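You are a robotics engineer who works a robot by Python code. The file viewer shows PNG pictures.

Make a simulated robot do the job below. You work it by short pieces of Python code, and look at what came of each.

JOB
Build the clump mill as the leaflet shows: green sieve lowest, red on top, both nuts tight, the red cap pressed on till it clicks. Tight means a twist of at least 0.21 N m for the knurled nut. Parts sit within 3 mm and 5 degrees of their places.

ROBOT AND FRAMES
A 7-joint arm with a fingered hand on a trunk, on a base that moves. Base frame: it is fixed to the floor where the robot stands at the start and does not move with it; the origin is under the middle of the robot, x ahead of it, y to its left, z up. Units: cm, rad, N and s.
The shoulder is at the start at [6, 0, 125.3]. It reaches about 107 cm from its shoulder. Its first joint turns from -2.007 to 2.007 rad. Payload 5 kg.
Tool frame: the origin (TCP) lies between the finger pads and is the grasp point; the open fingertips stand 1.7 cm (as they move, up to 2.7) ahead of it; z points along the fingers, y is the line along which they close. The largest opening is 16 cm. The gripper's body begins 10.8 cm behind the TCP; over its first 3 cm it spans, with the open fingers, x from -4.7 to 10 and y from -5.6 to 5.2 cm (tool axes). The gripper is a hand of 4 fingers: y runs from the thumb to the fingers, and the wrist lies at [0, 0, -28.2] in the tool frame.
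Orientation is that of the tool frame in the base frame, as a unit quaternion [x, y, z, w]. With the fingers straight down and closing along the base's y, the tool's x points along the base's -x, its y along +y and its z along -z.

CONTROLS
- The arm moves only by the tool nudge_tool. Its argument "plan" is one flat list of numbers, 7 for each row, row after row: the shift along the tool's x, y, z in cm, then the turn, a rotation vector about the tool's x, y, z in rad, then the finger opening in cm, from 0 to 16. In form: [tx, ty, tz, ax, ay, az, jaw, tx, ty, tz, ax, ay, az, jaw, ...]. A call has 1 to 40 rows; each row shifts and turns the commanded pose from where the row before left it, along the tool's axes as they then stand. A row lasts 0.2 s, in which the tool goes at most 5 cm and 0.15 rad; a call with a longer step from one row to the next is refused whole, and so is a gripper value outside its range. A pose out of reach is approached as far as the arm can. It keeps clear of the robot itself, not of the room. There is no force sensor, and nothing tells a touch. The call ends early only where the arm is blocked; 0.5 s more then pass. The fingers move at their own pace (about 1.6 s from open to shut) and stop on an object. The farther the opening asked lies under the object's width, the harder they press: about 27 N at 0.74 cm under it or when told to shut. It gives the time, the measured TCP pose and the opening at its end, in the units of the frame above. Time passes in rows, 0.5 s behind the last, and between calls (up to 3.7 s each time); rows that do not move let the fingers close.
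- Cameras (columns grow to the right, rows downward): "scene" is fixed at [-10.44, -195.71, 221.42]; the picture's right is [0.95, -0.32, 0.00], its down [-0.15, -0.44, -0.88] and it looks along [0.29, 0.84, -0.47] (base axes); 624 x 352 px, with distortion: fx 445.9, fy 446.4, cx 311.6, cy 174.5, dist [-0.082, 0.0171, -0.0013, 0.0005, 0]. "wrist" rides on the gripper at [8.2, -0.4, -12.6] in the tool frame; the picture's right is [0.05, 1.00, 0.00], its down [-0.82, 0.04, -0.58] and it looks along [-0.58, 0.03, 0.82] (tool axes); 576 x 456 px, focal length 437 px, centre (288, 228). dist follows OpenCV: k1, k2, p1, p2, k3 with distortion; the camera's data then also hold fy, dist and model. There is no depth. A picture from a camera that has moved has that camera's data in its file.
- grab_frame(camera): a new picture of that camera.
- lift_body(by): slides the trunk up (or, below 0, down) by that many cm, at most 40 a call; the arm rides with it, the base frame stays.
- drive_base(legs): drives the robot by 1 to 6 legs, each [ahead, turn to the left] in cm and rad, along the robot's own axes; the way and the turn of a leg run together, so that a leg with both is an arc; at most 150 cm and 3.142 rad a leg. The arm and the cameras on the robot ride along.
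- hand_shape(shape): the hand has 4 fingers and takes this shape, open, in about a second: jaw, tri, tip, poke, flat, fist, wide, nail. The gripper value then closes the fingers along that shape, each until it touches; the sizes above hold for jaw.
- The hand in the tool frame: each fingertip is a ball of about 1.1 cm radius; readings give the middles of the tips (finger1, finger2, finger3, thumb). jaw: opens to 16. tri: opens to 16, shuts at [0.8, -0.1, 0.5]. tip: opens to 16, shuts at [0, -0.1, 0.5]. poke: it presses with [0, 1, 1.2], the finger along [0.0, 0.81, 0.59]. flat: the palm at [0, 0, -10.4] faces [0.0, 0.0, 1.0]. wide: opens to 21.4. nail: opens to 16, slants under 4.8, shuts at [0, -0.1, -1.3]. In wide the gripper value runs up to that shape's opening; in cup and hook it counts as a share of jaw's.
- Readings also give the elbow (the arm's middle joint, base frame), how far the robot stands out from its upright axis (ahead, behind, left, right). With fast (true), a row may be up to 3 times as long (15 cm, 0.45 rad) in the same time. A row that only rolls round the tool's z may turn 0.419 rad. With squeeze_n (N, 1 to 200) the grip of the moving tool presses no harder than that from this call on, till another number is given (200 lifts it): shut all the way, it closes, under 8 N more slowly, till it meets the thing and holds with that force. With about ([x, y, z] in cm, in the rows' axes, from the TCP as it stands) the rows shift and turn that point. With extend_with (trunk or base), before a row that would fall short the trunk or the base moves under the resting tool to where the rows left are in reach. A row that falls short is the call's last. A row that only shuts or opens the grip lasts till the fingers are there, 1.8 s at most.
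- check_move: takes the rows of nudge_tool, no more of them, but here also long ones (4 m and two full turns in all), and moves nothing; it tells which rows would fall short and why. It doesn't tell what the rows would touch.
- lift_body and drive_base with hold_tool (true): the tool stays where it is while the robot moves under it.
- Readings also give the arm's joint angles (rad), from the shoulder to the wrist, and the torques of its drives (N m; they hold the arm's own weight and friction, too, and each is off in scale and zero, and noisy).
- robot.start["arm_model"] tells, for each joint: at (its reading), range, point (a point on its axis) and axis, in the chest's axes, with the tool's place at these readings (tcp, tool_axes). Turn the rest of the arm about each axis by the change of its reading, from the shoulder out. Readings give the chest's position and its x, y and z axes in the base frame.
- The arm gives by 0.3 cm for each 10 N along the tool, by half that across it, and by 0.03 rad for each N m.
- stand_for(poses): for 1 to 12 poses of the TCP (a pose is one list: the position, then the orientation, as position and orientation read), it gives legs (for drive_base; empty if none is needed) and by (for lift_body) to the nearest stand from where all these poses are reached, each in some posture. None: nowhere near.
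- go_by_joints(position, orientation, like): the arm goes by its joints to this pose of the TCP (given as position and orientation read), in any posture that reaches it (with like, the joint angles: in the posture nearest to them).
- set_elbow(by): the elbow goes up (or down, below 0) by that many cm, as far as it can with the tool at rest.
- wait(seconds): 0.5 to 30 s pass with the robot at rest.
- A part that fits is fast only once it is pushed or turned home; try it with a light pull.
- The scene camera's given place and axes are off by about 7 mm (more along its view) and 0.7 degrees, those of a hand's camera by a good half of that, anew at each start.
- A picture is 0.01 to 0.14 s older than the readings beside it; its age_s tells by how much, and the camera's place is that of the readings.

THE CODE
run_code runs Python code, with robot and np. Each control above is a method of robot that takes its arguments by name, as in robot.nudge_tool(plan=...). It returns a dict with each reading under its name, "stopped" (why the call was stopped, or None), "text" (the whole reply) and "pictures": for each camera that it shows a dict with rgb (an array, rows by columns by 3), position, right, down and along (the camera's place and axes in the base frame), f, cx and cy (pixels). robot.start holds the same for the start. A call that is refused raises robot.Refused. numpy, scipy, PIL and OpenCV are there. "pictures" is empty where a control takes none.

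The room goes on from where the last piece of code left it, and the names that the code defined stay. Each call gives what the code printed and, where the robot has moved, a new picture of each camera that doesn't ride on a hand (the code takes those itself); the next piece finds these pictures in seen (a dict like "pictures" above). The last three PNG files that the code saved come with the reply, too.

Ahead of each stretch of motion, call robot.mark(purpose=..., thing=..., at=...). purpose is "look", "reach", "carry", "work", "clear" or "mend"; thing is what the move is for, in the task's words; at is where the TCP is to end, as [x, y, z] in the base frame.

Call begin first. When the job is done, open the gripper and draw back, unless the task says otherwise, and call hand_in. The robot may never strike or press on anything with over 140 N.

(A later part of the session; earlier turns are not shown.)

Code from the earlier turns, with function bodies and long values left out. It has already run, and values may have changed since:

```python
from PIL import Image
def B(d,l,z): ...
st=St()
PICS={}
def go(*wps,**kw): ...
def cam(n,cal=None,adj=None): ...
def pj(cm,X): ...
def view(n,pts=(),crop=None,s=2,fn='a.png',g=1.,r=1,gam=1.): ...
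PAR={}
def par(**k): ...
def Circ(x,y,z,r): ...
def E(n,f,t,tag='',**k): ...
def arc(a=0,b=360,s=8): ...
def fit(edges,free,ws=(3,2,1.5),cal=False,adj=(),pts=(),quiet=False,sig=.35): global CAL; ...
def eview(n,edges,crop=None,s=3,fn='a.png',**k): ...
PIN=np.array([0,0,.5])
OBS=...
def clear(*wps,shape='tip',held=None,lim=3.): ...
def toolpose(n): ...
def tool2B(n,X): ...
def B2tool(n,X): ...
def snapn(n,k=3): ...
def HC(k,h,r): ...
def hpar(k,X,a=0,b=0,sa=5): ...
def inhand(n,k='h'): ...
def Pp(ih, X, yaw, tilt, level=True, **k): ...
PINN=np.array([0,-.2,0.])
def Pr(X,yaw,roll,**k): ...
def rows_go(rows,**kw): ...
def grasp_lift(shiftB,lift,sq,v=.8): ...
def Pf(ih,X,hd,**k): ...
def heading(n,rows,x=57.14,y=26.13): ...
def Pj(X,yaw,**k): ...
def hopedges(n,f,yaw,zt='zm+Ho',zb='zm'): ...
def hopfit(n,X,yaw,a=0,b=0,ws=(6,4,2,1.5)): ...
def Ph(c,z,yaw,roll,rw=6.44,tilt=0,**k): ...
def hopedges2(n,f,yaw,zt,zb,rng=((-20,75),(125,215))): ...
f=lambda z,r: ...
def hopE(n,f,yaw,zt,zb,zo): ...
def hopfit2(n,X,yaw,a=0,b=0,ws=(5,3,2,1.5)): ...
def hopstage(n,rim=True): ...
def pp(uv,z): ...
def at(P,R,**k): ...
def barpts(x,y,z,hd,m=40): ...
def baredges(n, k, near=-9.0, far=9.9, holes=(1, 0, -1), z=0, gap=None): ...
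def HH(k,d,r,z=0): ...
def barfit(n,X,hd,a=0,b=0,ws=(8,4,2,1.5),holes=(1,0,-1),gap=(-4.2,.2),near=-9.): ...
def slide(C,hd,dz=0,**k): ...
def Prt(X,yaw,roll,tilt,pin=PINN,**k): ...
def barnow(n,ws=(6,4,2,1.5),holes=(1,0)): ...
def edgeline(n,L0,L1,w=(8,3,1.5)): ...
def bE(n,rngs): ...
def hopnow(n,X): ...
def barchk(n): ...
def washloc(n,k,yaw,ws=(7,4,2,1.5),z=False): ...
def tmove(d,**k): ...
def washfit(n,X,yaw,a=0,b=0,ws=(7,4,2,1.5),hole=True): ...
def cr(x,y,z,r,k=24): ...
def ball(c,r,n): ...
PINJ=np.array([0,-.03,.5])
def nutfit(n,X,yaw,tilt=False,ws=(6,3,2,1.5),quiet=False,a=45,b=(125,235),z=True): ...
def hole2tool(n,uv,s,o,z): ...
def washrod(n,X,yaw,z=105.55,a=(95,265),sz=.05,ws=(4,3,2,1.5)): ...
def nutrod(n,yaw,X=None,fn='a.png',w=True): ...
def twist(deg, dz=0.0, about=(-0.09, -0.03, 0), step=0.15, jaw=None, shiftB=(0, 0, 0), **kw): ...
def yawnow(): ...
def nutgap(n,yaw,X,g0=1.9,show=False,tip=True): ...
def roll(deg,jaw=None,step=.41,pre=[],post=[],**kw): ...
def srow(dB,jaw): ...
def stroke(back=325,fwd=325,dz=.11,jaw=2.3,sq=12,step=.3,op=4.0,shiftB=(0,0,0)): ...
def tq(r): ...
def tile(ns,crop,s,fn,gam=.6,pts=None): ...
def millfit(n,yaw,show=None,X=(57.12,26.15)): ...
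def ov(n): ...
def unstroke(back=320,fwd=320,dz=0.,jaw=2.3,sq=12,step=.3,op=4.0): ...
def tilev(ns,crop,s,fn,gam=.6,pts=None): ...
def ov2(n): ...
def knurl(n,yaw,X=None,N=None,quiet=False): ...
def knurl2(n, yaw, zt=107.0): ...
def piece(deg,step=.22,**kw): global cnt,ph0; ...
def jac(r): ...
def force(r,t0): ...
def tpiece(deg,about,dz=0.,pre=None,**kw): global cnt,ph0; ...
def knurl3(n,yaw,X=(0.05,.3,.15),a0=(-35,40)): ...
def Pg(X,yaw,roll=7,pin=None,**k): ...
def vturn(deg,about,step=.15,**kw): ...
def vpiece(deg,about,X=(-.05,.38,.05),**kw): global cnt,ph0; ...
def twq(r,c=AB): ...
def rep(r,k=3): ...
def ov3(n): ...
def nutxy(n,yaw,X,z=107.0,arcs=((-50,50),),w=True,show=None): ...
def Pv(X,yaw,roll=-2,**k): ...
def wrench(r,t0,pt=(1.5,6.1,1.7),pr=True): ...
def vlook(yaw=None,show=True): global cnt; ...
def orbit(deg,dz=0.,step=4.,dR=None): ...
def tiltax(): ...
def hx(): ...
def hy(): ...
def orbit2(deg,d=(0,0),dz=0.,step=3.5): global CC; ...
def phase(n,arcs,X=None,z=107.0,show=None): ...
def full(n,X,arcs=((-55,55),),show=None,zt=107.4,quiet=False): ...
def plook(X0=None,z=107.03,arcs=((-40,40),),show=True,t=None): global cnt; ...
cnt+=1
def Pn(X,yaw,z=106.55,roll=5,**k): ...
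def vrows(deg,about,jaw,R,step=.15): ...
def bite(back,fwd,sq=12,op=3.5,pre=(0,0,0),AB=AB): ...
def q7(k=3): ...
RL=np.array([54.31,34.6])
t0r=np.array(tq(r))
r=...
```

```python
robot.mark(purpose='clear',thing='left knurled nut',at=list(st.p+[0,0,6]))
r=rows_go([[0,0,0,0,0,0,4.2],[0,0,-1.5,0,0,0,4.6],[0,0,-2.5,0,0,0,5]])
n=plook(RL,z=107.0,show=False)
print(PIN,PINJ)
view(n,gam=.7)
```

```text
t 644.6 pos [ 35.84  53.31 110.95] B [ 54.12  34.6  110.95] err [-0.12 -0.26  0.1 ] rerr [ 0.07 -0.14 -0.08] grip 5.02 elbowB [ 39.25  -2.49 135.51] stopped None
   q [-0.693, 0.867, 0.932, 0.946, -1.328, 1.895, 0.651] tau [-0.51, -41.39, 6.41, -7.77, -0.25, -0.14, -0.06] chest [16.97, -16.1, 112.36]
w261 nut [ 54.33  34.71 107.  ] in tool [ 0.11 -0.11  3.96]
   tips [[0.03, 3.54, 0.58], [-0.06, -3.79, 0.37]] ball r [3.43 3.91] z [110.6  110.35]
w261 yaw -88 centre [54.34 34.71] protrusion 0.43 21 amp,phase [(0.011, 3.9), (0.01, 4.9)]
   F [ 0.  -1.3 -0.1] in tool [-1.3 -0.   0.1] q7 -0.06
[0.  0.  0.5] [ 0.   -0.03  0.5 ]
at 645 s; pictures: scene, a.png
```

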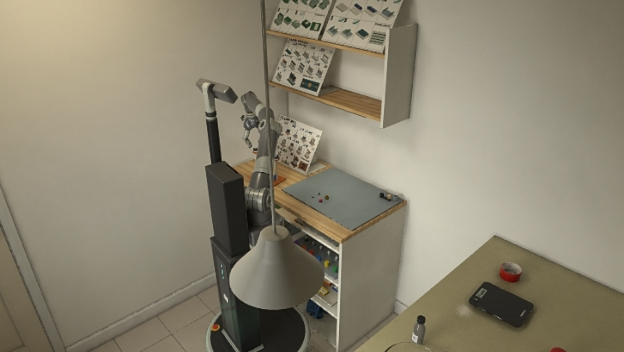

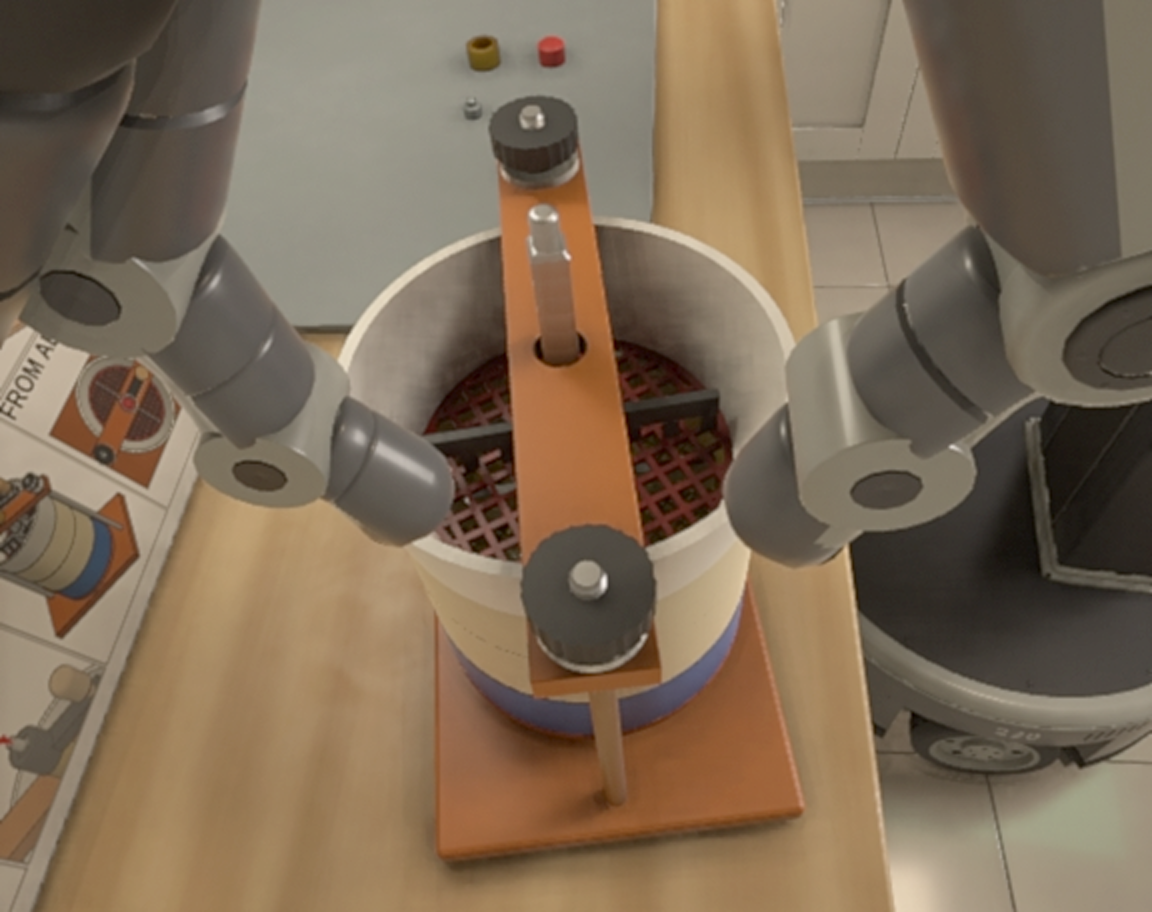

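```python
print(PINN)
RL=np.array([54.33,34.67]); RR=np.array([57.43,17.8]); SH=(RR+RL)/2
OBS['rodR']=('v',*RR,107.4,.39); OBS['nutR']=('v',*RR,107.05,1.5); OBS['rodL']=('v',*RL,107.4,.39); OBS['nutL']=('v',*RL,107.05,1.5)
for k in ['shaft','pan','rotor']: OBS[k]=('v',*SH,*OBS[k][3:])
SP=np.array([66.62,-17.0])
robot.mark(purpose='reach',thing='brass spacer',at=list(B(*SP,89.1)))
r=robot.hand_shape(shape='nail'); st.r=r; st.jaw=16.; print(r['fingertips'])
W=[Pr([56.5,28,114.5],-82,0,jaw=13),Pr([61,8,113.5],-62,2,jaw=7),Pr([65.8,-13,101],-47,3,jaw=4.2),Pr([*SP,93.0],-45,3,jaw=3.9,v=3)]
clear(*W,shape='nail')
```

```text
[ 0.  -0.2  0. ]
[[3.02, 12.48, -1.52], [0.02, 8.88, 0.72], [-2.89, 12.59, -1.46], [-0.01, -9.02, 0.57]]
17 rows, reach 72.7 {} every row is in reach
at 645 s; pictures: scene
```

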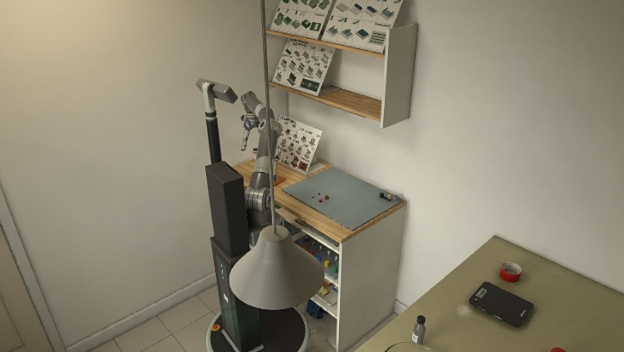

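```python
r=go(*W); print(r['fingertips'])
n=f'w{cnt}'; cnt+=1; snapn(n,3)
view(n,[cr(*SP,90.42,1.2),cr(*SP,89.05,1.2),cr(61.6,-17.06,90.5,.96)],gam=.7)
```

```text
t 649.4 pos [67.68 10.73 93.07] B [ 66.35 -17.15  93.07] err [-0.27 -0.43  0.06] rerr [ 0.06  0.11 -0.53] grip 3.86 elbowB [ 37.59 -40.17 138.46] stopped None
   q [0.688, 0.787, 1.171, 1.92, -1.166, 1.164, -0.346] tau [0.48, -28.35, 9.69, -5.94, 0.05, -0.35, 0.0] chest [16.97, -16.15, 112.36]
[[3.06, 12.32, -1.37], [0.04, 3.04, -1.19], [-2.93, 12.31, -1.22], [0.04, -3.36, -1.45]]
[array([ 59.74,  12.87, 105.61]), array([ 59.74,  12.87, 105.61])] 4.370079749431449
at 649 s; pictures: scene, a.png
```

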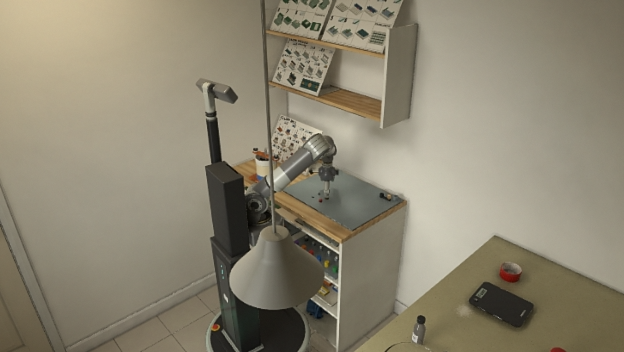

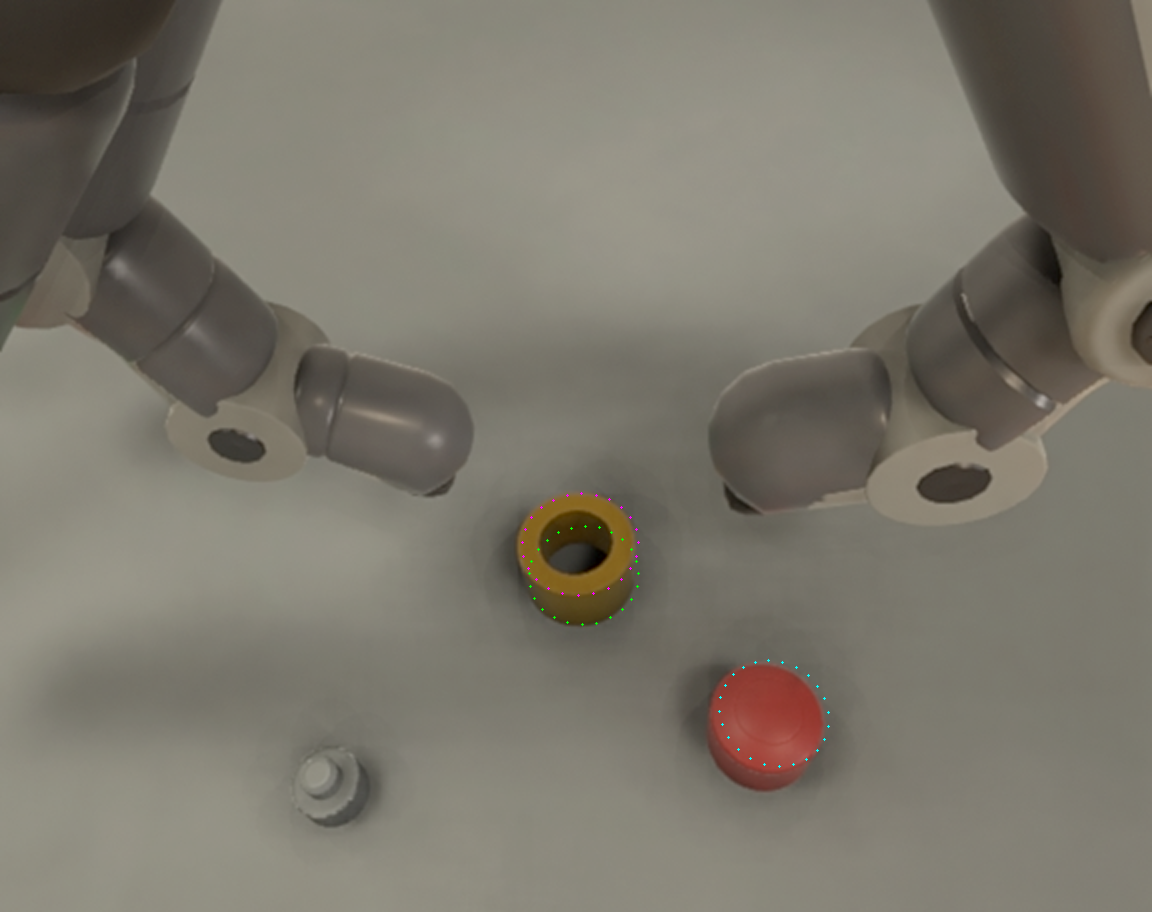

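```python
n='w262'; y=yawnow(); print(cnt,y)
par(px=(66.65,.5),py=(-16.95,.5),pR=(1.2,.05),pr=(.73,.05),pH=(1.37,.15),pz=(89.05,.03))
es=[E(n,Circ('px','py','pz+pH','pR'),arc(y-90,y+90,6),'top'),E(n,Circ('px','py','pz+pH','pr'),arc(0,360,10),'bore'),E(n,Circ('px','py','pz','pR'),arc(y+125,y+235,6),'bot'),E(n,Circ('px','py','pz+pH','pR'),arc(y+130,y+230,6),'topn',thr=1.),E(n,Circ('px','py','pz','pr'),arc(y-50,y+50,10),'borebot')]
fit(es,'px py',ws=(5,3)); fit(es,'px py pR pr pH',ws=(2,1.5))
print('in tool',B2tool(n,[PAR['px'],PAR['py'],89.05]))
par(cx=(61.65,.5),cy=(-16.98,.5),cR=(.96,.08),cH=(1.45,.2))
ec=[E(n,Circ('cx','cy','pz+cH','cR'),arc(-100,40,6),'top'),E(n,Circ('cx','cy','pz','cR'),arc(y+120,y+220,6),'bot')]
fit(ec,'cx cy',ws=(5,3)); fit(ec,'cx cy cR cH',ws=(2,1.5))
eview(n,es+ec,crop=(245,235,425,405),s=6,gam=.6,r=2)
```

```text
263 -45.0
px=66.686(0.00) py=-16.935(0.00)
w262/top:31/31,0.31 w262/bore:37/37,0.51 w262/bot:19/19,0.57 w262/topn:17/17,0.11 w262/borebot:11/11,0.58
px=66.669(0.00) py=-16.925(0.00) pR=1.197(0.00) pr=0.755(0.00) pH=1.413(0.01)
w262/top:31/31,0.30 w262/bore:37/37,0.24 w262/bot:19/19,0.27 w262/topn:17/17,0.06 w262/borebot:11/11,0.47
in tool [-0.1   0.08  4.01]
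cx=61.666(0.00) cy=-16.916(0.00)
w262/top:24/24,0.38 w262/bot:17/17,0.57
cx=61.679(0.00) cy=-16.987(0.01) cR=1.006(0.01) cH=1.140(0.05)
w262/top:24/24,0.08 w262/bot:17/17,0.05
at 649 s; pictures: a.png
```

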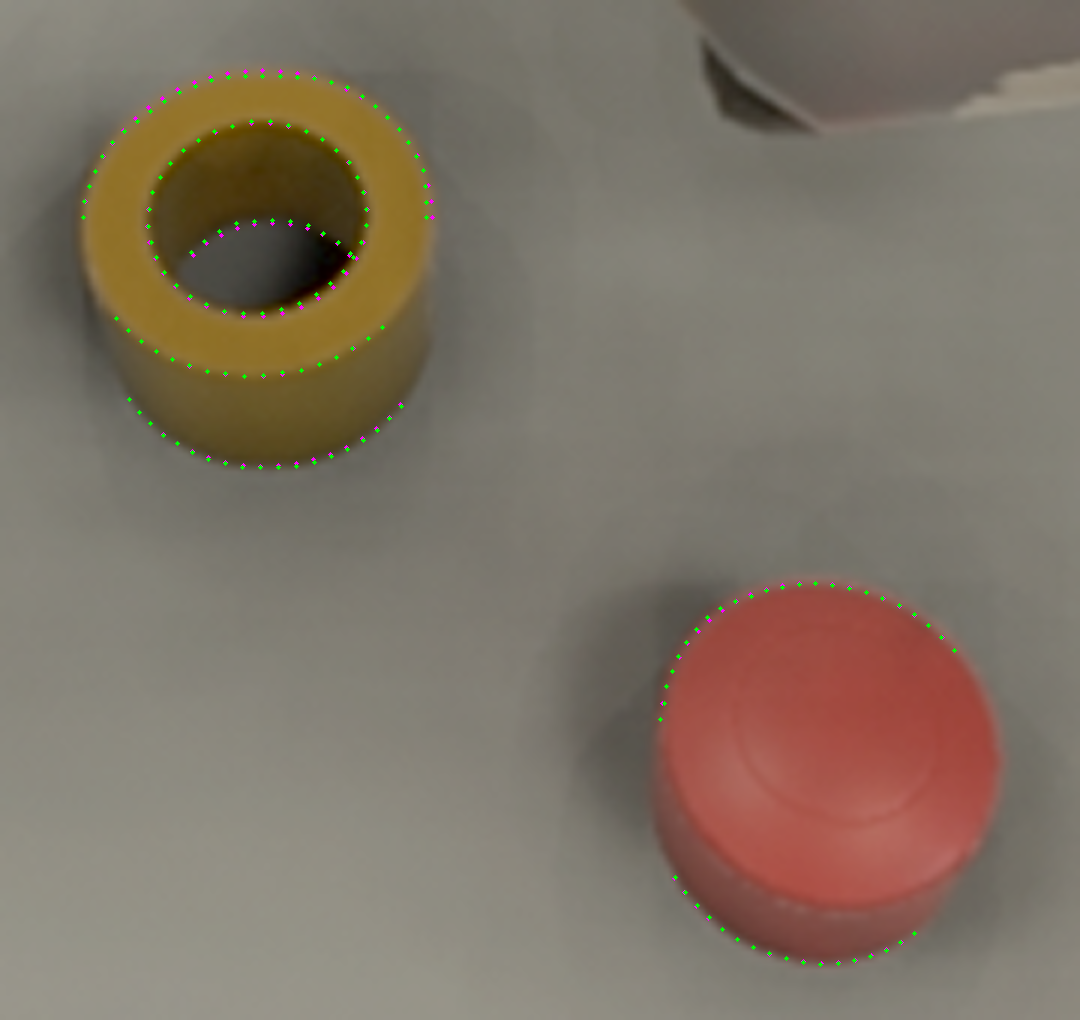

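```python
SP=np.array([66.67,-16.93]); CP=np.array([61.68,-16.99])
ERR=np.array([-.24,-.38,.1])
def Pe(X,yaw,roll=3,**k):
    w=Pr(X,yaw,roll,**k); w['p']=w['p']-ERR; return w
r=go(Pe([*SP,90.6],-45,jaw=3.7,v=2.5,blend=.5),Pe([*SP,89.08],-45,jaw=3.6,v=.9)); print(r['fingertips'])
n=f'w{cnt}'; cnt+=1; snapn(n,3)
def spfit(n,y,free='px py'):
    es=[E(n,Circ('px','py','pz+pH','pR'),arc(y-60,y+60,6),'top'),E(n,Circ('px','py','pz+pH','pr'),arc(0,360,10),'bore'),E(n,Circ('px','py','pz','pR'),arc(y+130,y+230,6),'bot')]
    fit(es,'px py',ws=(6,3),quiet=True); par(pz=(PAR['pz'],.3)); fit(es,'px py pz',ws=(2,1.5)); print('in tool',B2tool(n,[PAR['px'],PAR['py'],PAR['pz']])); return es
es=spfit(n,-45); eview(n,es,crop=(170,120,430,320),s=4,gam=.6)
```

```text
t 650.5 pos [67.88 11.3  89.06] B [ 66.76 -16.7   89.06] err [-0.32 -0.32  0.07] rerr [ 0.06  0.11 -0.53] grip 3.71 elbowB [ 39.52 -40.09 137.  ] stopped None
   q [0.628, 0.841, 1.096, 1.922, -1.21, 1.094, -0.279] tau [0.48, -30.67, 9.87, -5.77, 0.02, -0.31, -0.03] chest [16.98, -16.13, 112.35]
[[3.06, 12.32, -1.37], [-0.03, 2.89, -1.23], [-3.04, 12.18, -1.28], [0.01, -3.11, -1.37]]
[array([ 60.  ,  13.31, 101.54]), array([ 60.  ,  13.31, 101.54])] 5.571818906351527
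px=66.605(0.01) py=-16.925(0.01) pz=89.064(0.02)
w263/top:21/21,0.12 w263/bore:37/37,0.22 w263/bot:17/17,0.17
in tool [-0.   -0.31 -0.06]
at 650 s; pictures: scene, a.png
```

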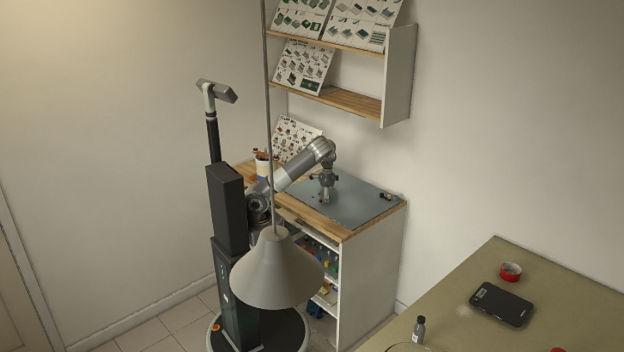

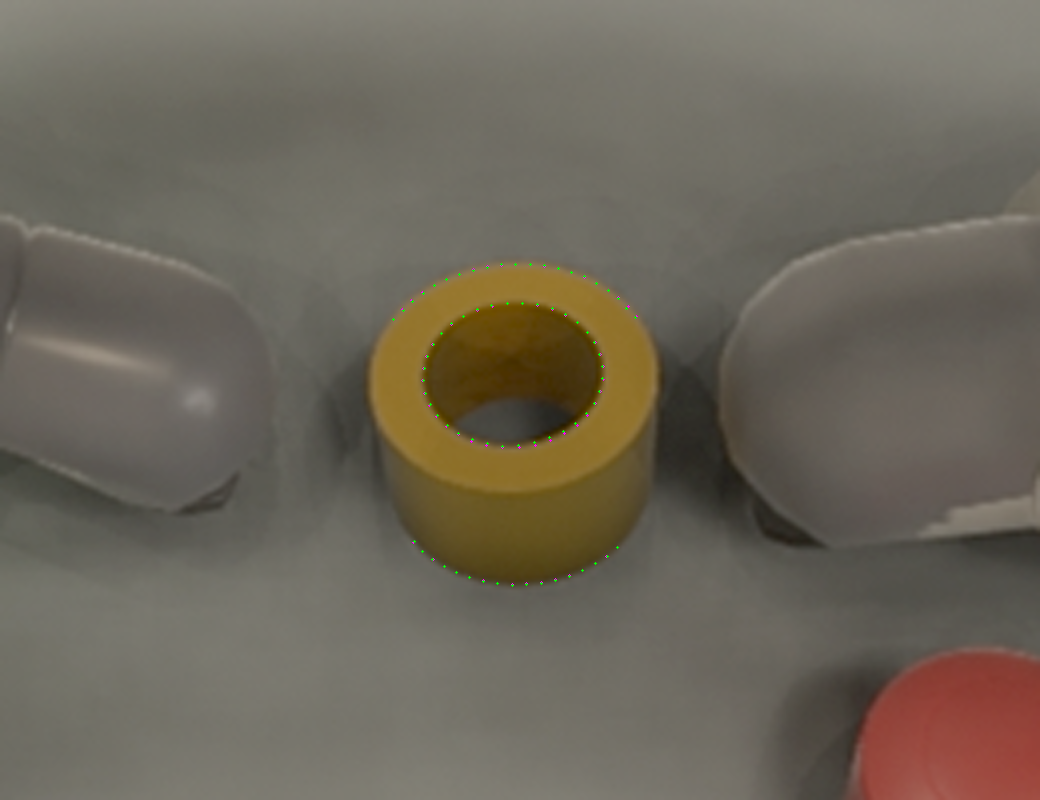

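```python
robot.mark(purpose='carry',thing='brass spacer',at=list(B(*SH,105.3)))
r=grasp_lift((-.06,-.06,0),3.2,9)
n=f'w{cnt}'; cnt+=1; snapn(n,3)
def spheld(n,X0=None,show=True):
    y=np.degrees(np.arctan2(*(-toolpose(n)[1][[1,0],0]))); X=tool2B(n,np.array([0,-.25,0.]) if X0 is None else X0); fr=hpar('h',X)
    es=[E(n,HC('h','pH','pR'),arc(y-50,y+50,5),'top'),E(n,HC('h','pH','pr'),arc(0,360,10),'bore'),E(n,HC('h',0,'pR'),arc(y+130,y+230,5),'bot'),E(n,HC('h','pH','pR'),arc(y+135,y+225,6),'topn',thr=1.),E(n,HC('h',0,'pr'),arc(y-35,y+35,7),'borebot')]
    fit(es[:3],'hx hy',ws=(6,4),quiet=True); fit(es[:3],fr,ws=(3,),quiet=True); fit(es,fr,ws=(2,1.5)); ih=inhand(n); print('in hand',ih[0].round(2),ih[1].round(3))
    if show: eview(n,es,crop=(220,130,380,290),s=6,gam=.6,r=2)
    return ih
IH=spheld(n)
```

```text
t 653.1 pos [67.83 11.22 92.26] B [ 66.68 -16.76  92.26] err [-0.34 -0.33  0.07] rerr [ 0.26 -0.05 -0.53] grip 1.82 elbowB [ 38.09 -40.15 138.31] stopped None
   q [0.667, 0.798, 1.152, 1.911, -1.173, 1.154, -0.333] tau [-0.3, -28.18, 9.44, -6.23, 0.06, -0.12, -0.09] chest [16.84, -16.12, 112.28]
[[3.07, 10.21, 0.2], [-0.09, 1.83, -1.24], [-3.0, 9.42, 0.49], [0.04, -2.4, -1.32]]
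[array([ 59.95,  13.22, 104.78]), array([ 59.95,  13.22, 104.78])] 5.323966201673165
hx=66.546(0.01) hy=-17.039(0.01) hz=92.199(0.02) ha=0.158(0.24) hb=0.481(0.24)
w264/top:21/21,0.26 w264/bore:37/37,0.42 w264/bot:21/21,0.25 w264/topn:16/16,0.19 w264/borebot:11/11,1.29
in hand [-0.06 -0.34  0.02] [-0.01  0.06 -1.  ]
at 653 s; pictures: scene, a.png
```

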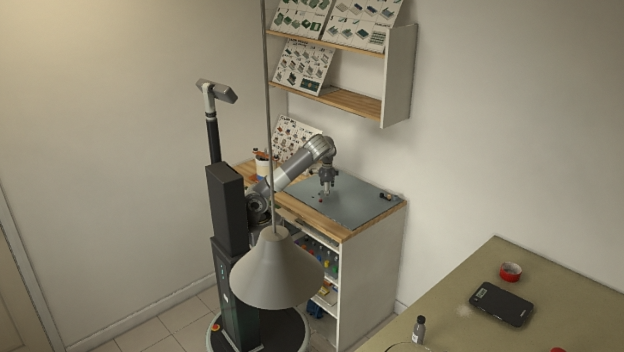

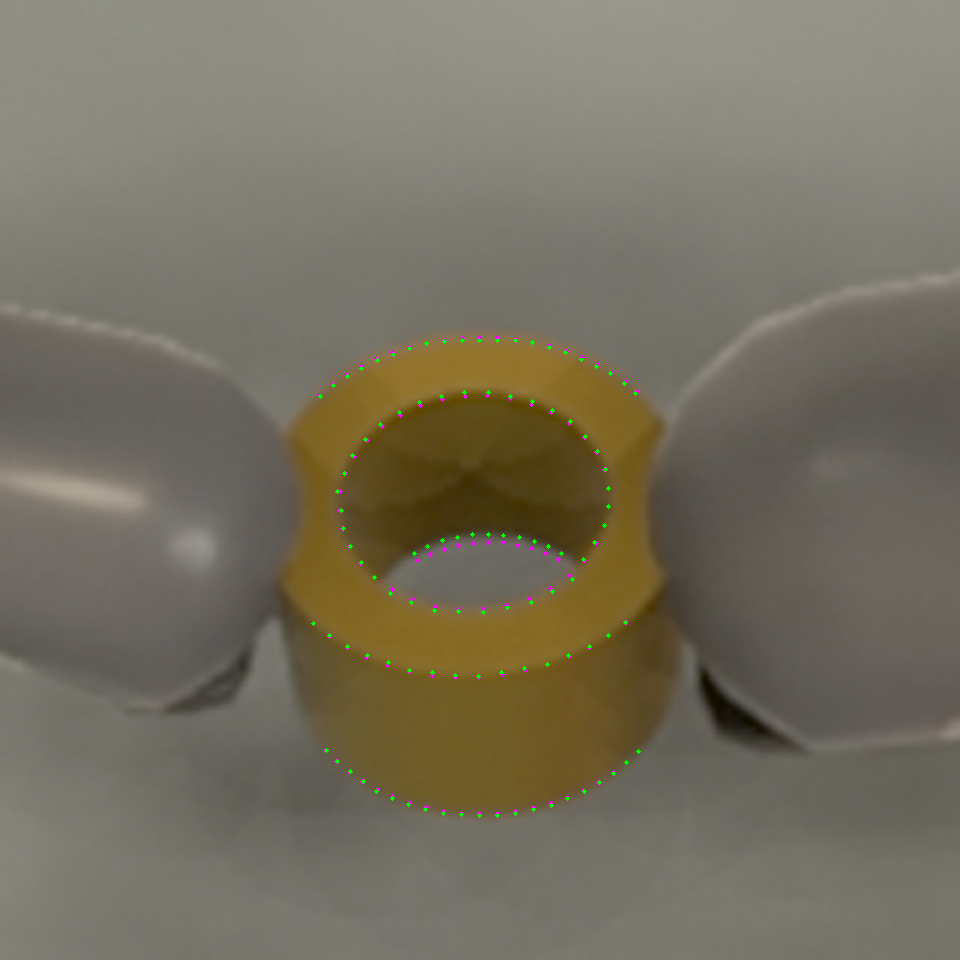

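```python
ERR=np.array([-.1,-.22,.14])
def Ph(X,yaw,**k):
    w=Pp(IH,X,yaw,0,**k); w['p']=w['p']-ERR; return w
W=[Ph([66,-14,102],-45),Ph([61,8,114.0],-45),Ph([56.3,24.5,114.0],-45,blend=1),Ph([*SH,112.7],-45,v=2)]
clear(*W,shape='nailheld')
r=go(*W); print(r['fingertips'])
n=f'w{cnt}'; cnt+=1; snapn(n,4); IH=spheld(n,IH[0],show=False)
view(n,[cr(*SH,110.1,.36),cr(*SH,105.25,.8),cr(*RR,107.03,1.48),cr(*RL,107.,1.48)],gam=.7)
```

```text
15 rows, reach 68.7 {'shaft': (2.6, 14)} every row is in reach

t 656.5 pos [ 40.65  46.65 112.65] B [ 55.88  26.57 112.65] err [-0.3  -0.25  0.05] rerr [ 0.1  -0.19 -0.31] grip 1.84 elbowB [ 40.57 -11.11 139.23] stopped None
   q [-0.389, 0.745, 1.089, 1.227, -1.232, 1.775, -0.061] tau [0.23, -35.82, 8.11, -7.54, 0.08, -0.31, -0.03] chest [16.81, -16.12, 112.26]
[[3.07, 10.21, 0.2], [-0.09, 1.83, -1.24], [-3.0, 9.42, 0.49], [0.04, -2.4, -1.32]]
[array([ 32.64,  48.59, 125.06]), array([ 32.64,  48.59, 125.06])] 5.302433601364522
hx=55.748(0.01) hy=26.278(0.01) hz=112.690(0.02) ha=-0.810(0.22) hb=-0.510(0.23)
w265/top:21/21,0.07 w265/bore:37/37,0.42 w265/bot:20/21,0.29 w265/topn:16/16,0.11 w265/borebot:11/11,0.79
in hand [-0.05 -0.34 -0.08] [ 0.01  0.07 -1.  ]
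at 656 s; pictures: scene, a.png
```

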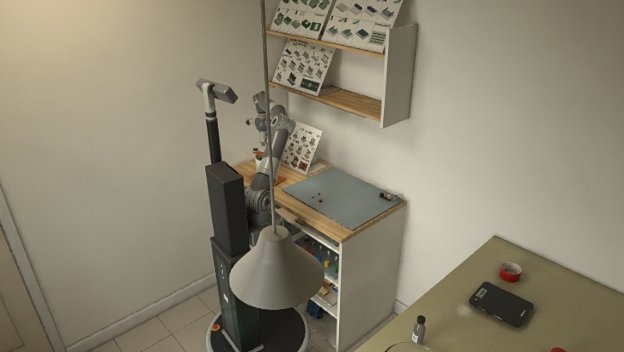

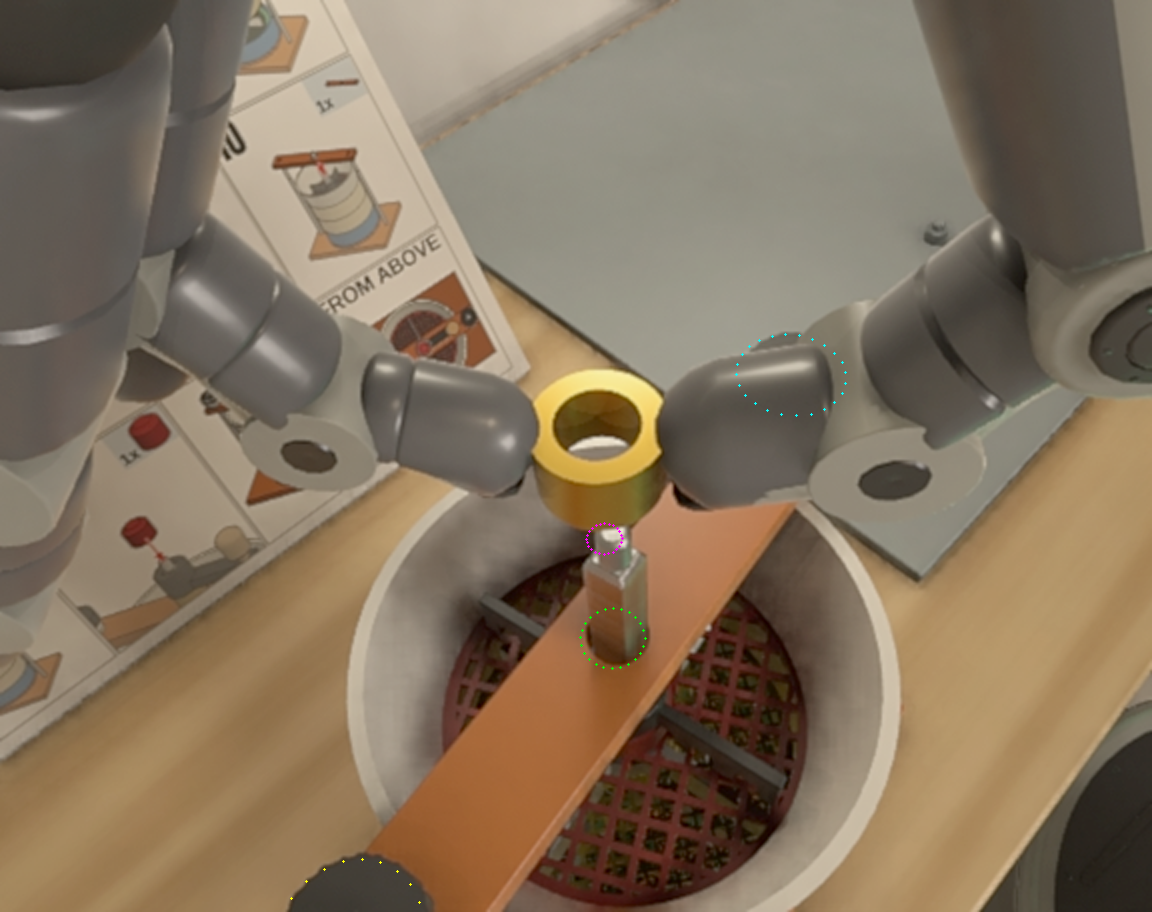

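```python
def sq(x,y,z,a,h=.5,k=12):
    c=np.array([[1,1],[-1,1],[-1,-1],[1,-1],[1,1]])*h; P=np.concatenate([np.linspace(c[i],c[i+1],k) for i in range(4)]); t=np.radians(a); R=np.array([[np.cos(t),-np.sin(t)],[np.sin(t),np.cos(t)]])
    return np.c_[P@R.T+[x,y],np.full(len(P),z)]
def shv(n,X,a,fn,s=8,w=45):
    u=pj(cam(n),np.array([[*X,107.8]]))[0].astype(int)
    view(n,[cr(*X,110.1,.36),sq(*X,108.8,a),cr(*X,105.25,.8)],crop=(max(0,u[0]-w),max(0,u[1]-60),u[0]+w,u[1]+60),s=s,gam=.7,fn=fn); return np.array(Image.open(fn))
ims=[shv(m,SH,10.5,'t.png',s=6) for m in ['w265','w261','w252']]; import os; os.remove('t.png')
Image.fromarray(np.concatenate(ims,1)).save('a.png')
print({k:round(PAR[k],3) for k in PAR if k[0] in 'sw'})
```

```text
{'sx': 94.723, 'sy': -44.635, 'ws': 0.464, 'wv': 0.516, 'wh': 0.529, 'sw': 11.586, 'wd': 0.696, 'sbx': 57.14, 'sby': 26.13, 'stx': 57.14, 'sty': 26.13, 'spx': 66.623, 'spy': -16.992, 'wx': 55.665, 'wy': 34.695, 'wz': 105.602}
at 656 s; pictures: a.png
```

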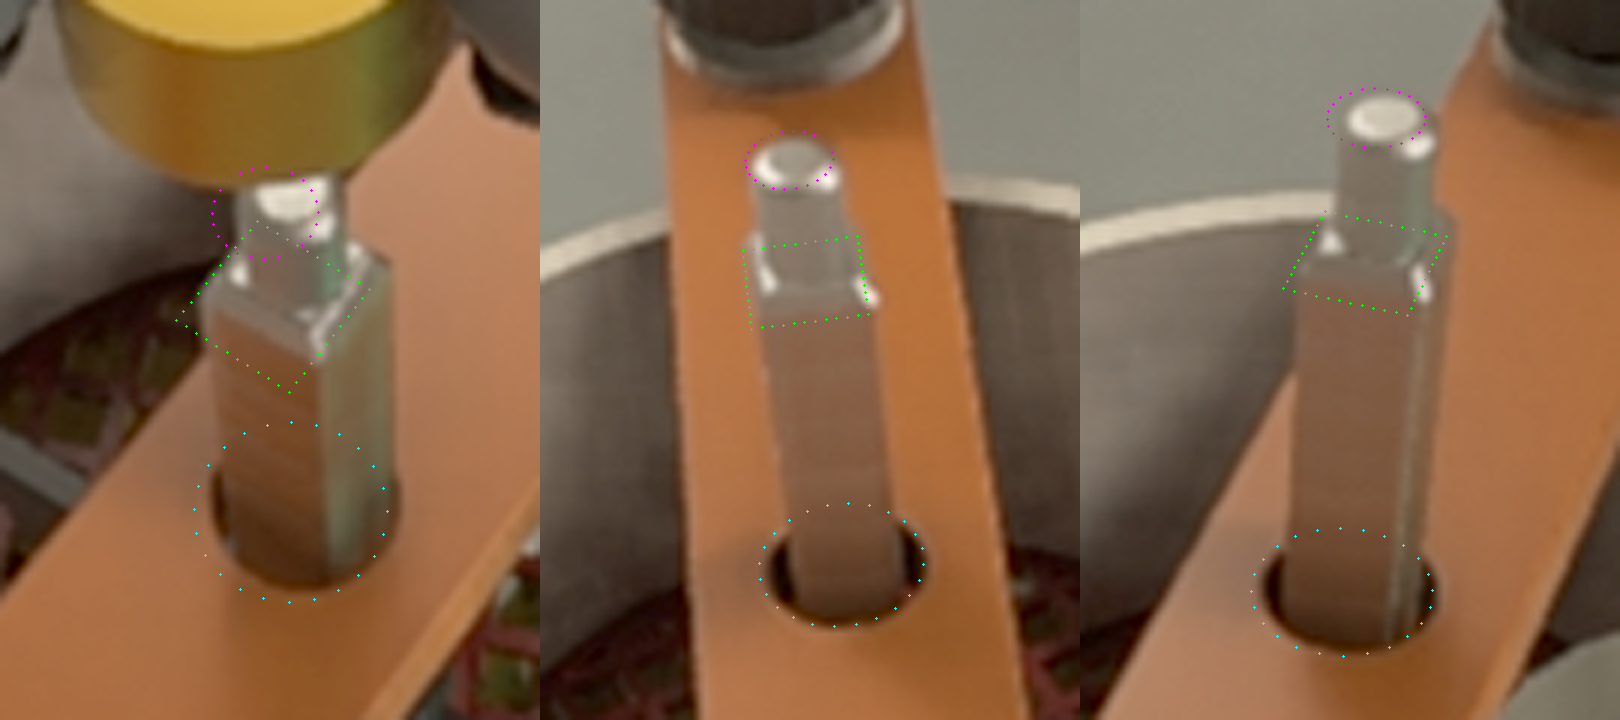

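```python
r=go(dict(p=st.p+B(.09,-.22,-1.8),v=1.8,blend=.3),dict(p=st.p+B(.09,-.22,-3.35),v=.9)); t0r=np.array(tq(r))
n=f'w{cnt}'; cnt+=1; snapn(n,4); IH=spheld(n,IH[0],show=False)
view(n,[cr(PAR['hx'],PAR['hy'],110.15,.27),sq(PAR['hx'],PAR['hy'],108.8,10.5),cr(PAR['hx'],PAR['hy'],105.25,.78)],crop=(240,160,360,320),s=6,gam=.7)
```

```text
t 657.5 pos [ 40.96  46.6  109.19] B [ 56.14  26.4  109.19] err [-0.16 -0.14 -0.06] rerr [ 0.22 -0.21 -0.31] grip 1.86 elbowB [ 41.57 -11.98 138.57] stopped None
   q [-0.356, 0.775, 1.11, 1.3, -1.232, 1.691, 0.007] tau [0.49, -36.63, 9.03, -7.27, 0.02, -0.35, -0.05] chest [16.82, -16.11, 112.23]
[array([ 32.84,  48.42, 121.68]), array([ 32.84,  48.42, 121.68])] 1.509198343079922
hx=55.927(0.01) hy=26.154(0.01) hz=109.327(0.02) ha=1.168(0.25) hb=-1.647(0.23)
w266/top:18/21,0.29 w266/bore:37/37,0.66 w266/bot:21/21,0.25 w266/topn:16/16,0.05 w266/borebot:7/11,0.86
in hand [-0.01 -0.3  -0.15] [-0.    0.03 -1.  ]
at 658 s; pictures: scene, a.png
```

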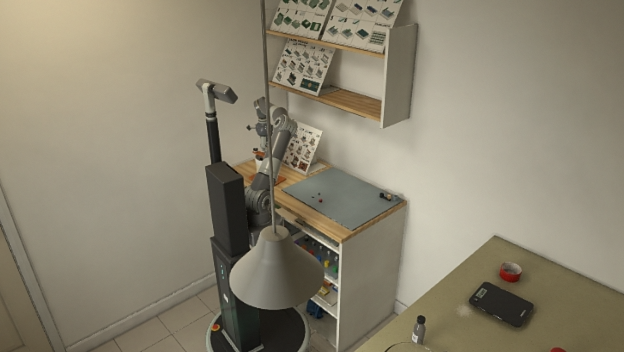

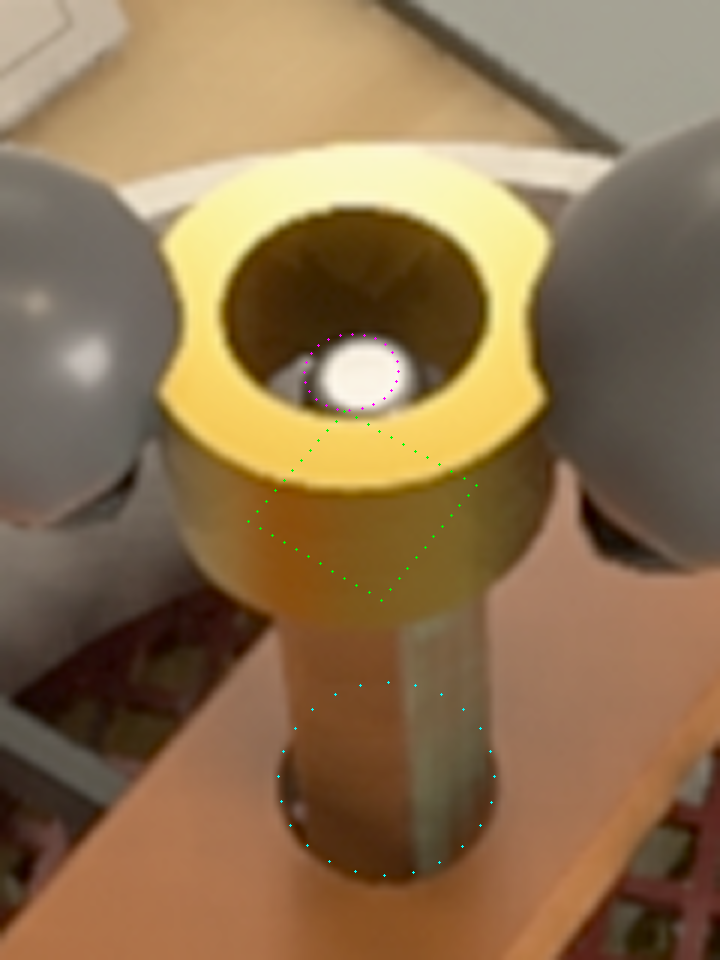

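```python
s=st.R.apply([.03,-.07,0]); s[2]=0
r=go(dict(p=st.p+s+[0,0,-.25],n=1,blend=0),dict(p=st.p+s+[0,0,-1.5],v=.45)); print(force(r,t0r))
n=f'w{cnt}'; cnt+=1; snapn(n,3); print(r['fingertips'])
view(n,[cr(PAR['hx'],PAR['hy'],110.15,.27),cr(PAR['hx'],PAR['hy'],105.25,.78)],crop=(240,130,360,300),s=6,gam=.7)
```

```text
t 658.7 pos [ 40.91  46.59 107.77] B [ 56.09  26.41 107.77] err [-0.16 -0.09  0.02] rerr [ 0.25  0.02 -0.28] grip 1.86 elbowB [ 41.96 -12.29 138.39] stopped None
   q [-0.346, 0.785, 1.11, 1.332, -1.227, 1.653, 0.035] tau [0.37, -35.68, 9.19, -7.47, 0.0, -0.34, -0.04] chest [16.81, -16.11, 112.23]
(array([ 0.06,  0.16, -0.45]), np.float64(-0.010019431530602573))
[array([ 32.89,  48.3 , 120.17]), array([ 32.89,  48.3 , 120.17])] 7.264660493827161
[[3.0, 10.19, 0.25], [-0.09, 1.83, -1.24], [-3.0, 9.42, 0.49], [0.04, -2.4, -1.32]]
at 659 s; pictures: scene, a.png
```

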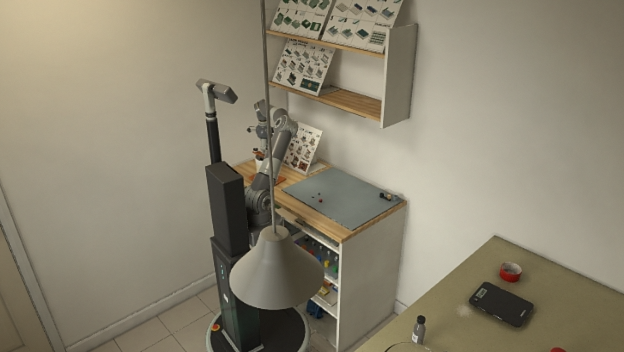

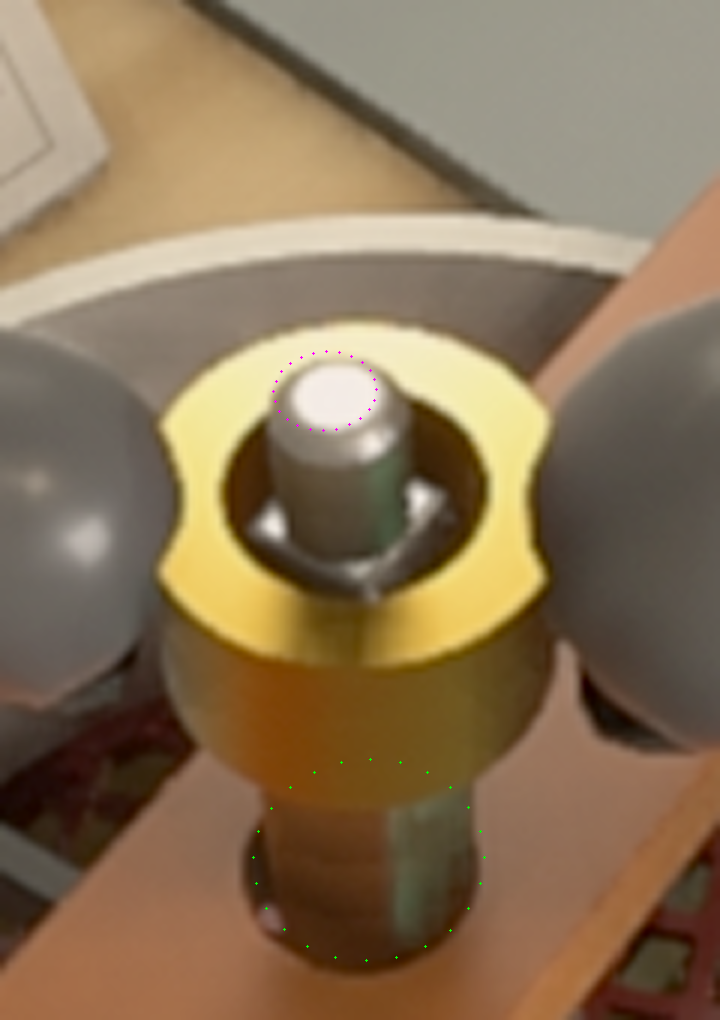

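```python
r=go(dict(p=st.p+[0,0,-2.42],v=.9)); print(force(r,t0r))
robot.mark(purpose='clear',thing='brass spacer',at=list(st.p+[0,0,8]))
r=rows_go([[0,0,0,0,0,0,4.0]]); print(r['fingertips'])
r=go(dict(p=st.p+[0,0,7.5],jaw=4.4,v=3))
n=f'w{cnt}'; cnt+=1; snapn(n,4)
SHs=np.array([55.88,26.12])
view(n,[cr(*SHs,106.66,1.2),cr(*SHs,105.25,1.2),cr(*SHs,110.15,.27)],crop=(200,200,400,400),s=4,gam=.7)
```

```text
t 659.7 pos [ 40.97  46.62 105.45] B [ 56.16  26.42 105.45] err [-0.1  -0.06  0.12] rerr [-0.01 -0.17 -0.31] grip 1.87 elbowB [ 42.41 -12.11 137.45] stopped None
   q [-0.342, 0.806, 1.1, 1.368, -1.225, 1.597, 0.077] tau [0.46, -36.32, 9.23, -7.01, 0.12, -0.15, -0.05] chest [16.82, -16.09, 112.23]
(array([-0.56, -0.54, -0.09]), np.float64(-0.0))
t 661.7 pos [ 40.97  46.59 105.48] B [ 56.15  26.39 105.48] err [-0.1  -0.09  0.15] rerr [ 0.12 -0.08 -0.31] grip 4.0 elbowB [ 42.41 -12.11 137.45] stopped None
   q [-0.342, 0.805, 1.101, 1.37, -1.225, 1.597, 0.077] tau [0.08, -35.67, 8.87, -7.63, -0.07, -0.19, -0.12] chest [16.82, -16.11, 112.23]
[[3.03, 11.93, -1.1], [0.05, 3.12, -1.22], [-2.95, 12.33, -1.3], [-0.03, -3.23, -1.33]]
t 662.8 pos [ 40.84  46.47 112.79] B [ 55.98  26.33 112.79] err [-0.23 -0.21 -0.04] rerr [ 0.26  0.02 -0.31] grip 4.22 elbowB [ 40.45 -11.71 139.93] stopped None
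   q [-0.379, 0.735, 1.094, 1.236, -1.222, 1.772, -0.065] tau [-0.08, -35.16, 7.64, -7.64, -0.15, -0.2, -0.05] chest [16.83, -16.12, 112.32]
[array([ 32.73,  48.35, 125.27]), array([ 32.73,  48.35, 125.27])] 2.622279077322937
at 663 s; pictures: scene, a.png
```

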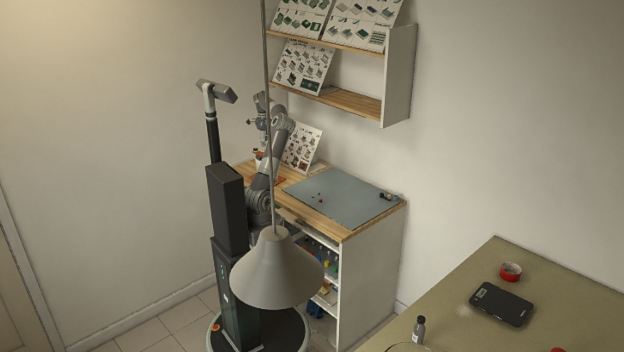

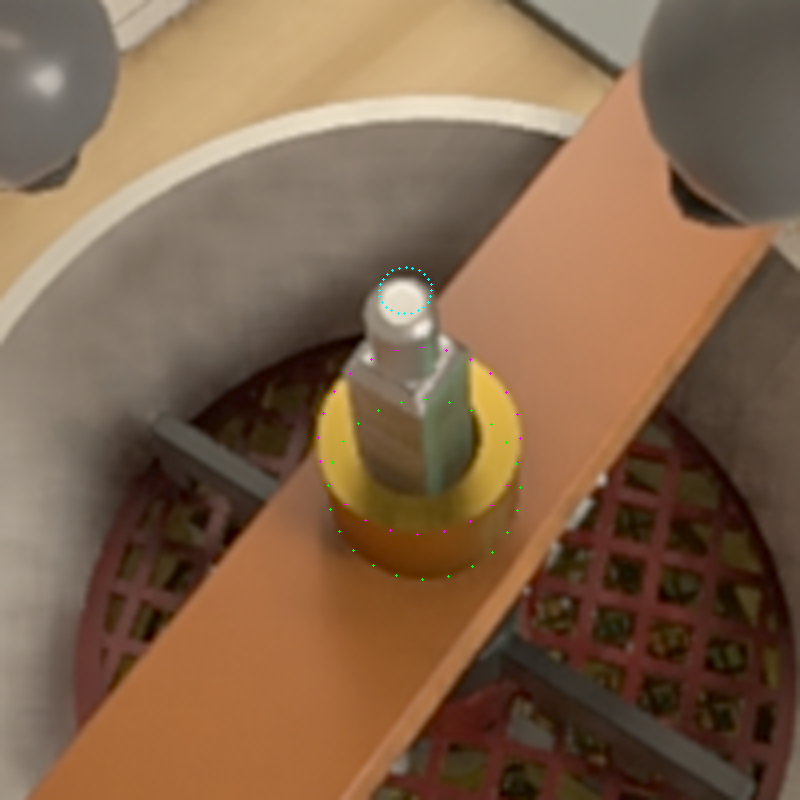

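```python
def near(X,k=6):
    o=[]
    for m,p in PICS.items():
        if not m.startswith('w'): continue
        try: cm=cam(m)
        except Exception: continue
        u=pj(cm,np.array([X]))[0]; d=np.linalg.norm(cm[0]-X)
        if 30<u[0]<546 and 30<u[1]<426 and 'img' in p: o.append((round(float(d),1),m,u.round().astype(int).tolist()))
    return sorted(o)[:k]
print(near(np.array([91.3,-40,90.5]),14))
print(near(np.array([79,30,95.]),14))
```

```text
[(18.4, 'w137', [418, 186]), (18.5, 'w141', [428, 182]), (18.6, 'w140', [428, 186]), (18.7, 'w136', [413, 190]), (20.1, 'w138', [407, 217]), (20.1, 'w139', [407, 217]), (20.5, 'w161', [316, 124]), (20.6, 'w142', [411, 225]), (21.6, 'w135', [405, 234]), (22.4, 'w162', [313, 166]), (22.9, 'w160', [340, 166]), (23.7, 'w12', [193, 357]), (28.1, 'w39', [288, 51]), (28.3, 'w37', [288, 54])]
[(34.1, 'w35', [536, 71]), (34.2, 'w36', [538, 71]), (34.3, 'w68', [545, 78]), (34.3, 'w69', [545, 78]), (34.9, 'w60', [517, 96]), (34.9, 'w93', [541, 90]), (34.9, 'w94', [541, 91]), (35.1, 'w10', [444, 67]), (35.2, 'w59', [519, 95]), (35.3, 'w9', [439, 86]), (36.2, 'w2', [316, 374]), (36.5, 'w85', [476, 135]), (36.5, 'w86', [475, 136]), (37.6, 'w19', [402, 153])]
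at 663 s; pictures: none, as the robot has not moved
```

```python
def around(m,X,w=90,h=90,s=4,pts=(),gam=.55):
    u=pj(cam(m),np.array([X]))[0].astype(int); x0=int(np.clip(u[0]-w,0,576-2*w)); y0=int(np.clip(u[1]-h,0,456-2*h))
    view(m,pts,crop=(x0,y0,x0+2*w,y0+2*h),s=s,gam=gam,fn='t.png'); a=np.array(Image.open('t.png')); os.remove('t.png'); return a
ims=[around(m,[91.3,-40,90.5],110,100,3) for m in ['w137','w161','w12','w39']]
Image.fromarray(np.concatenate([np.concatenate(ims[:2],1),np.concatenate(ims[2:],1)],0)).save('a.png')
for m in ['w137','w161','w12','w39']: print(m,cam(m)[0].round(1))
view('w2',gam=.8,fn='b.png')
```

```text
w137 [ 79.  -43.1 103.8]
w161 [ 79.5 -50.  103.9]
w12 [ 73.  -45.4 104.6]
w39 [ 67.6 -42.  105.5]
at 663 s; pictures: a.png, b.png
```

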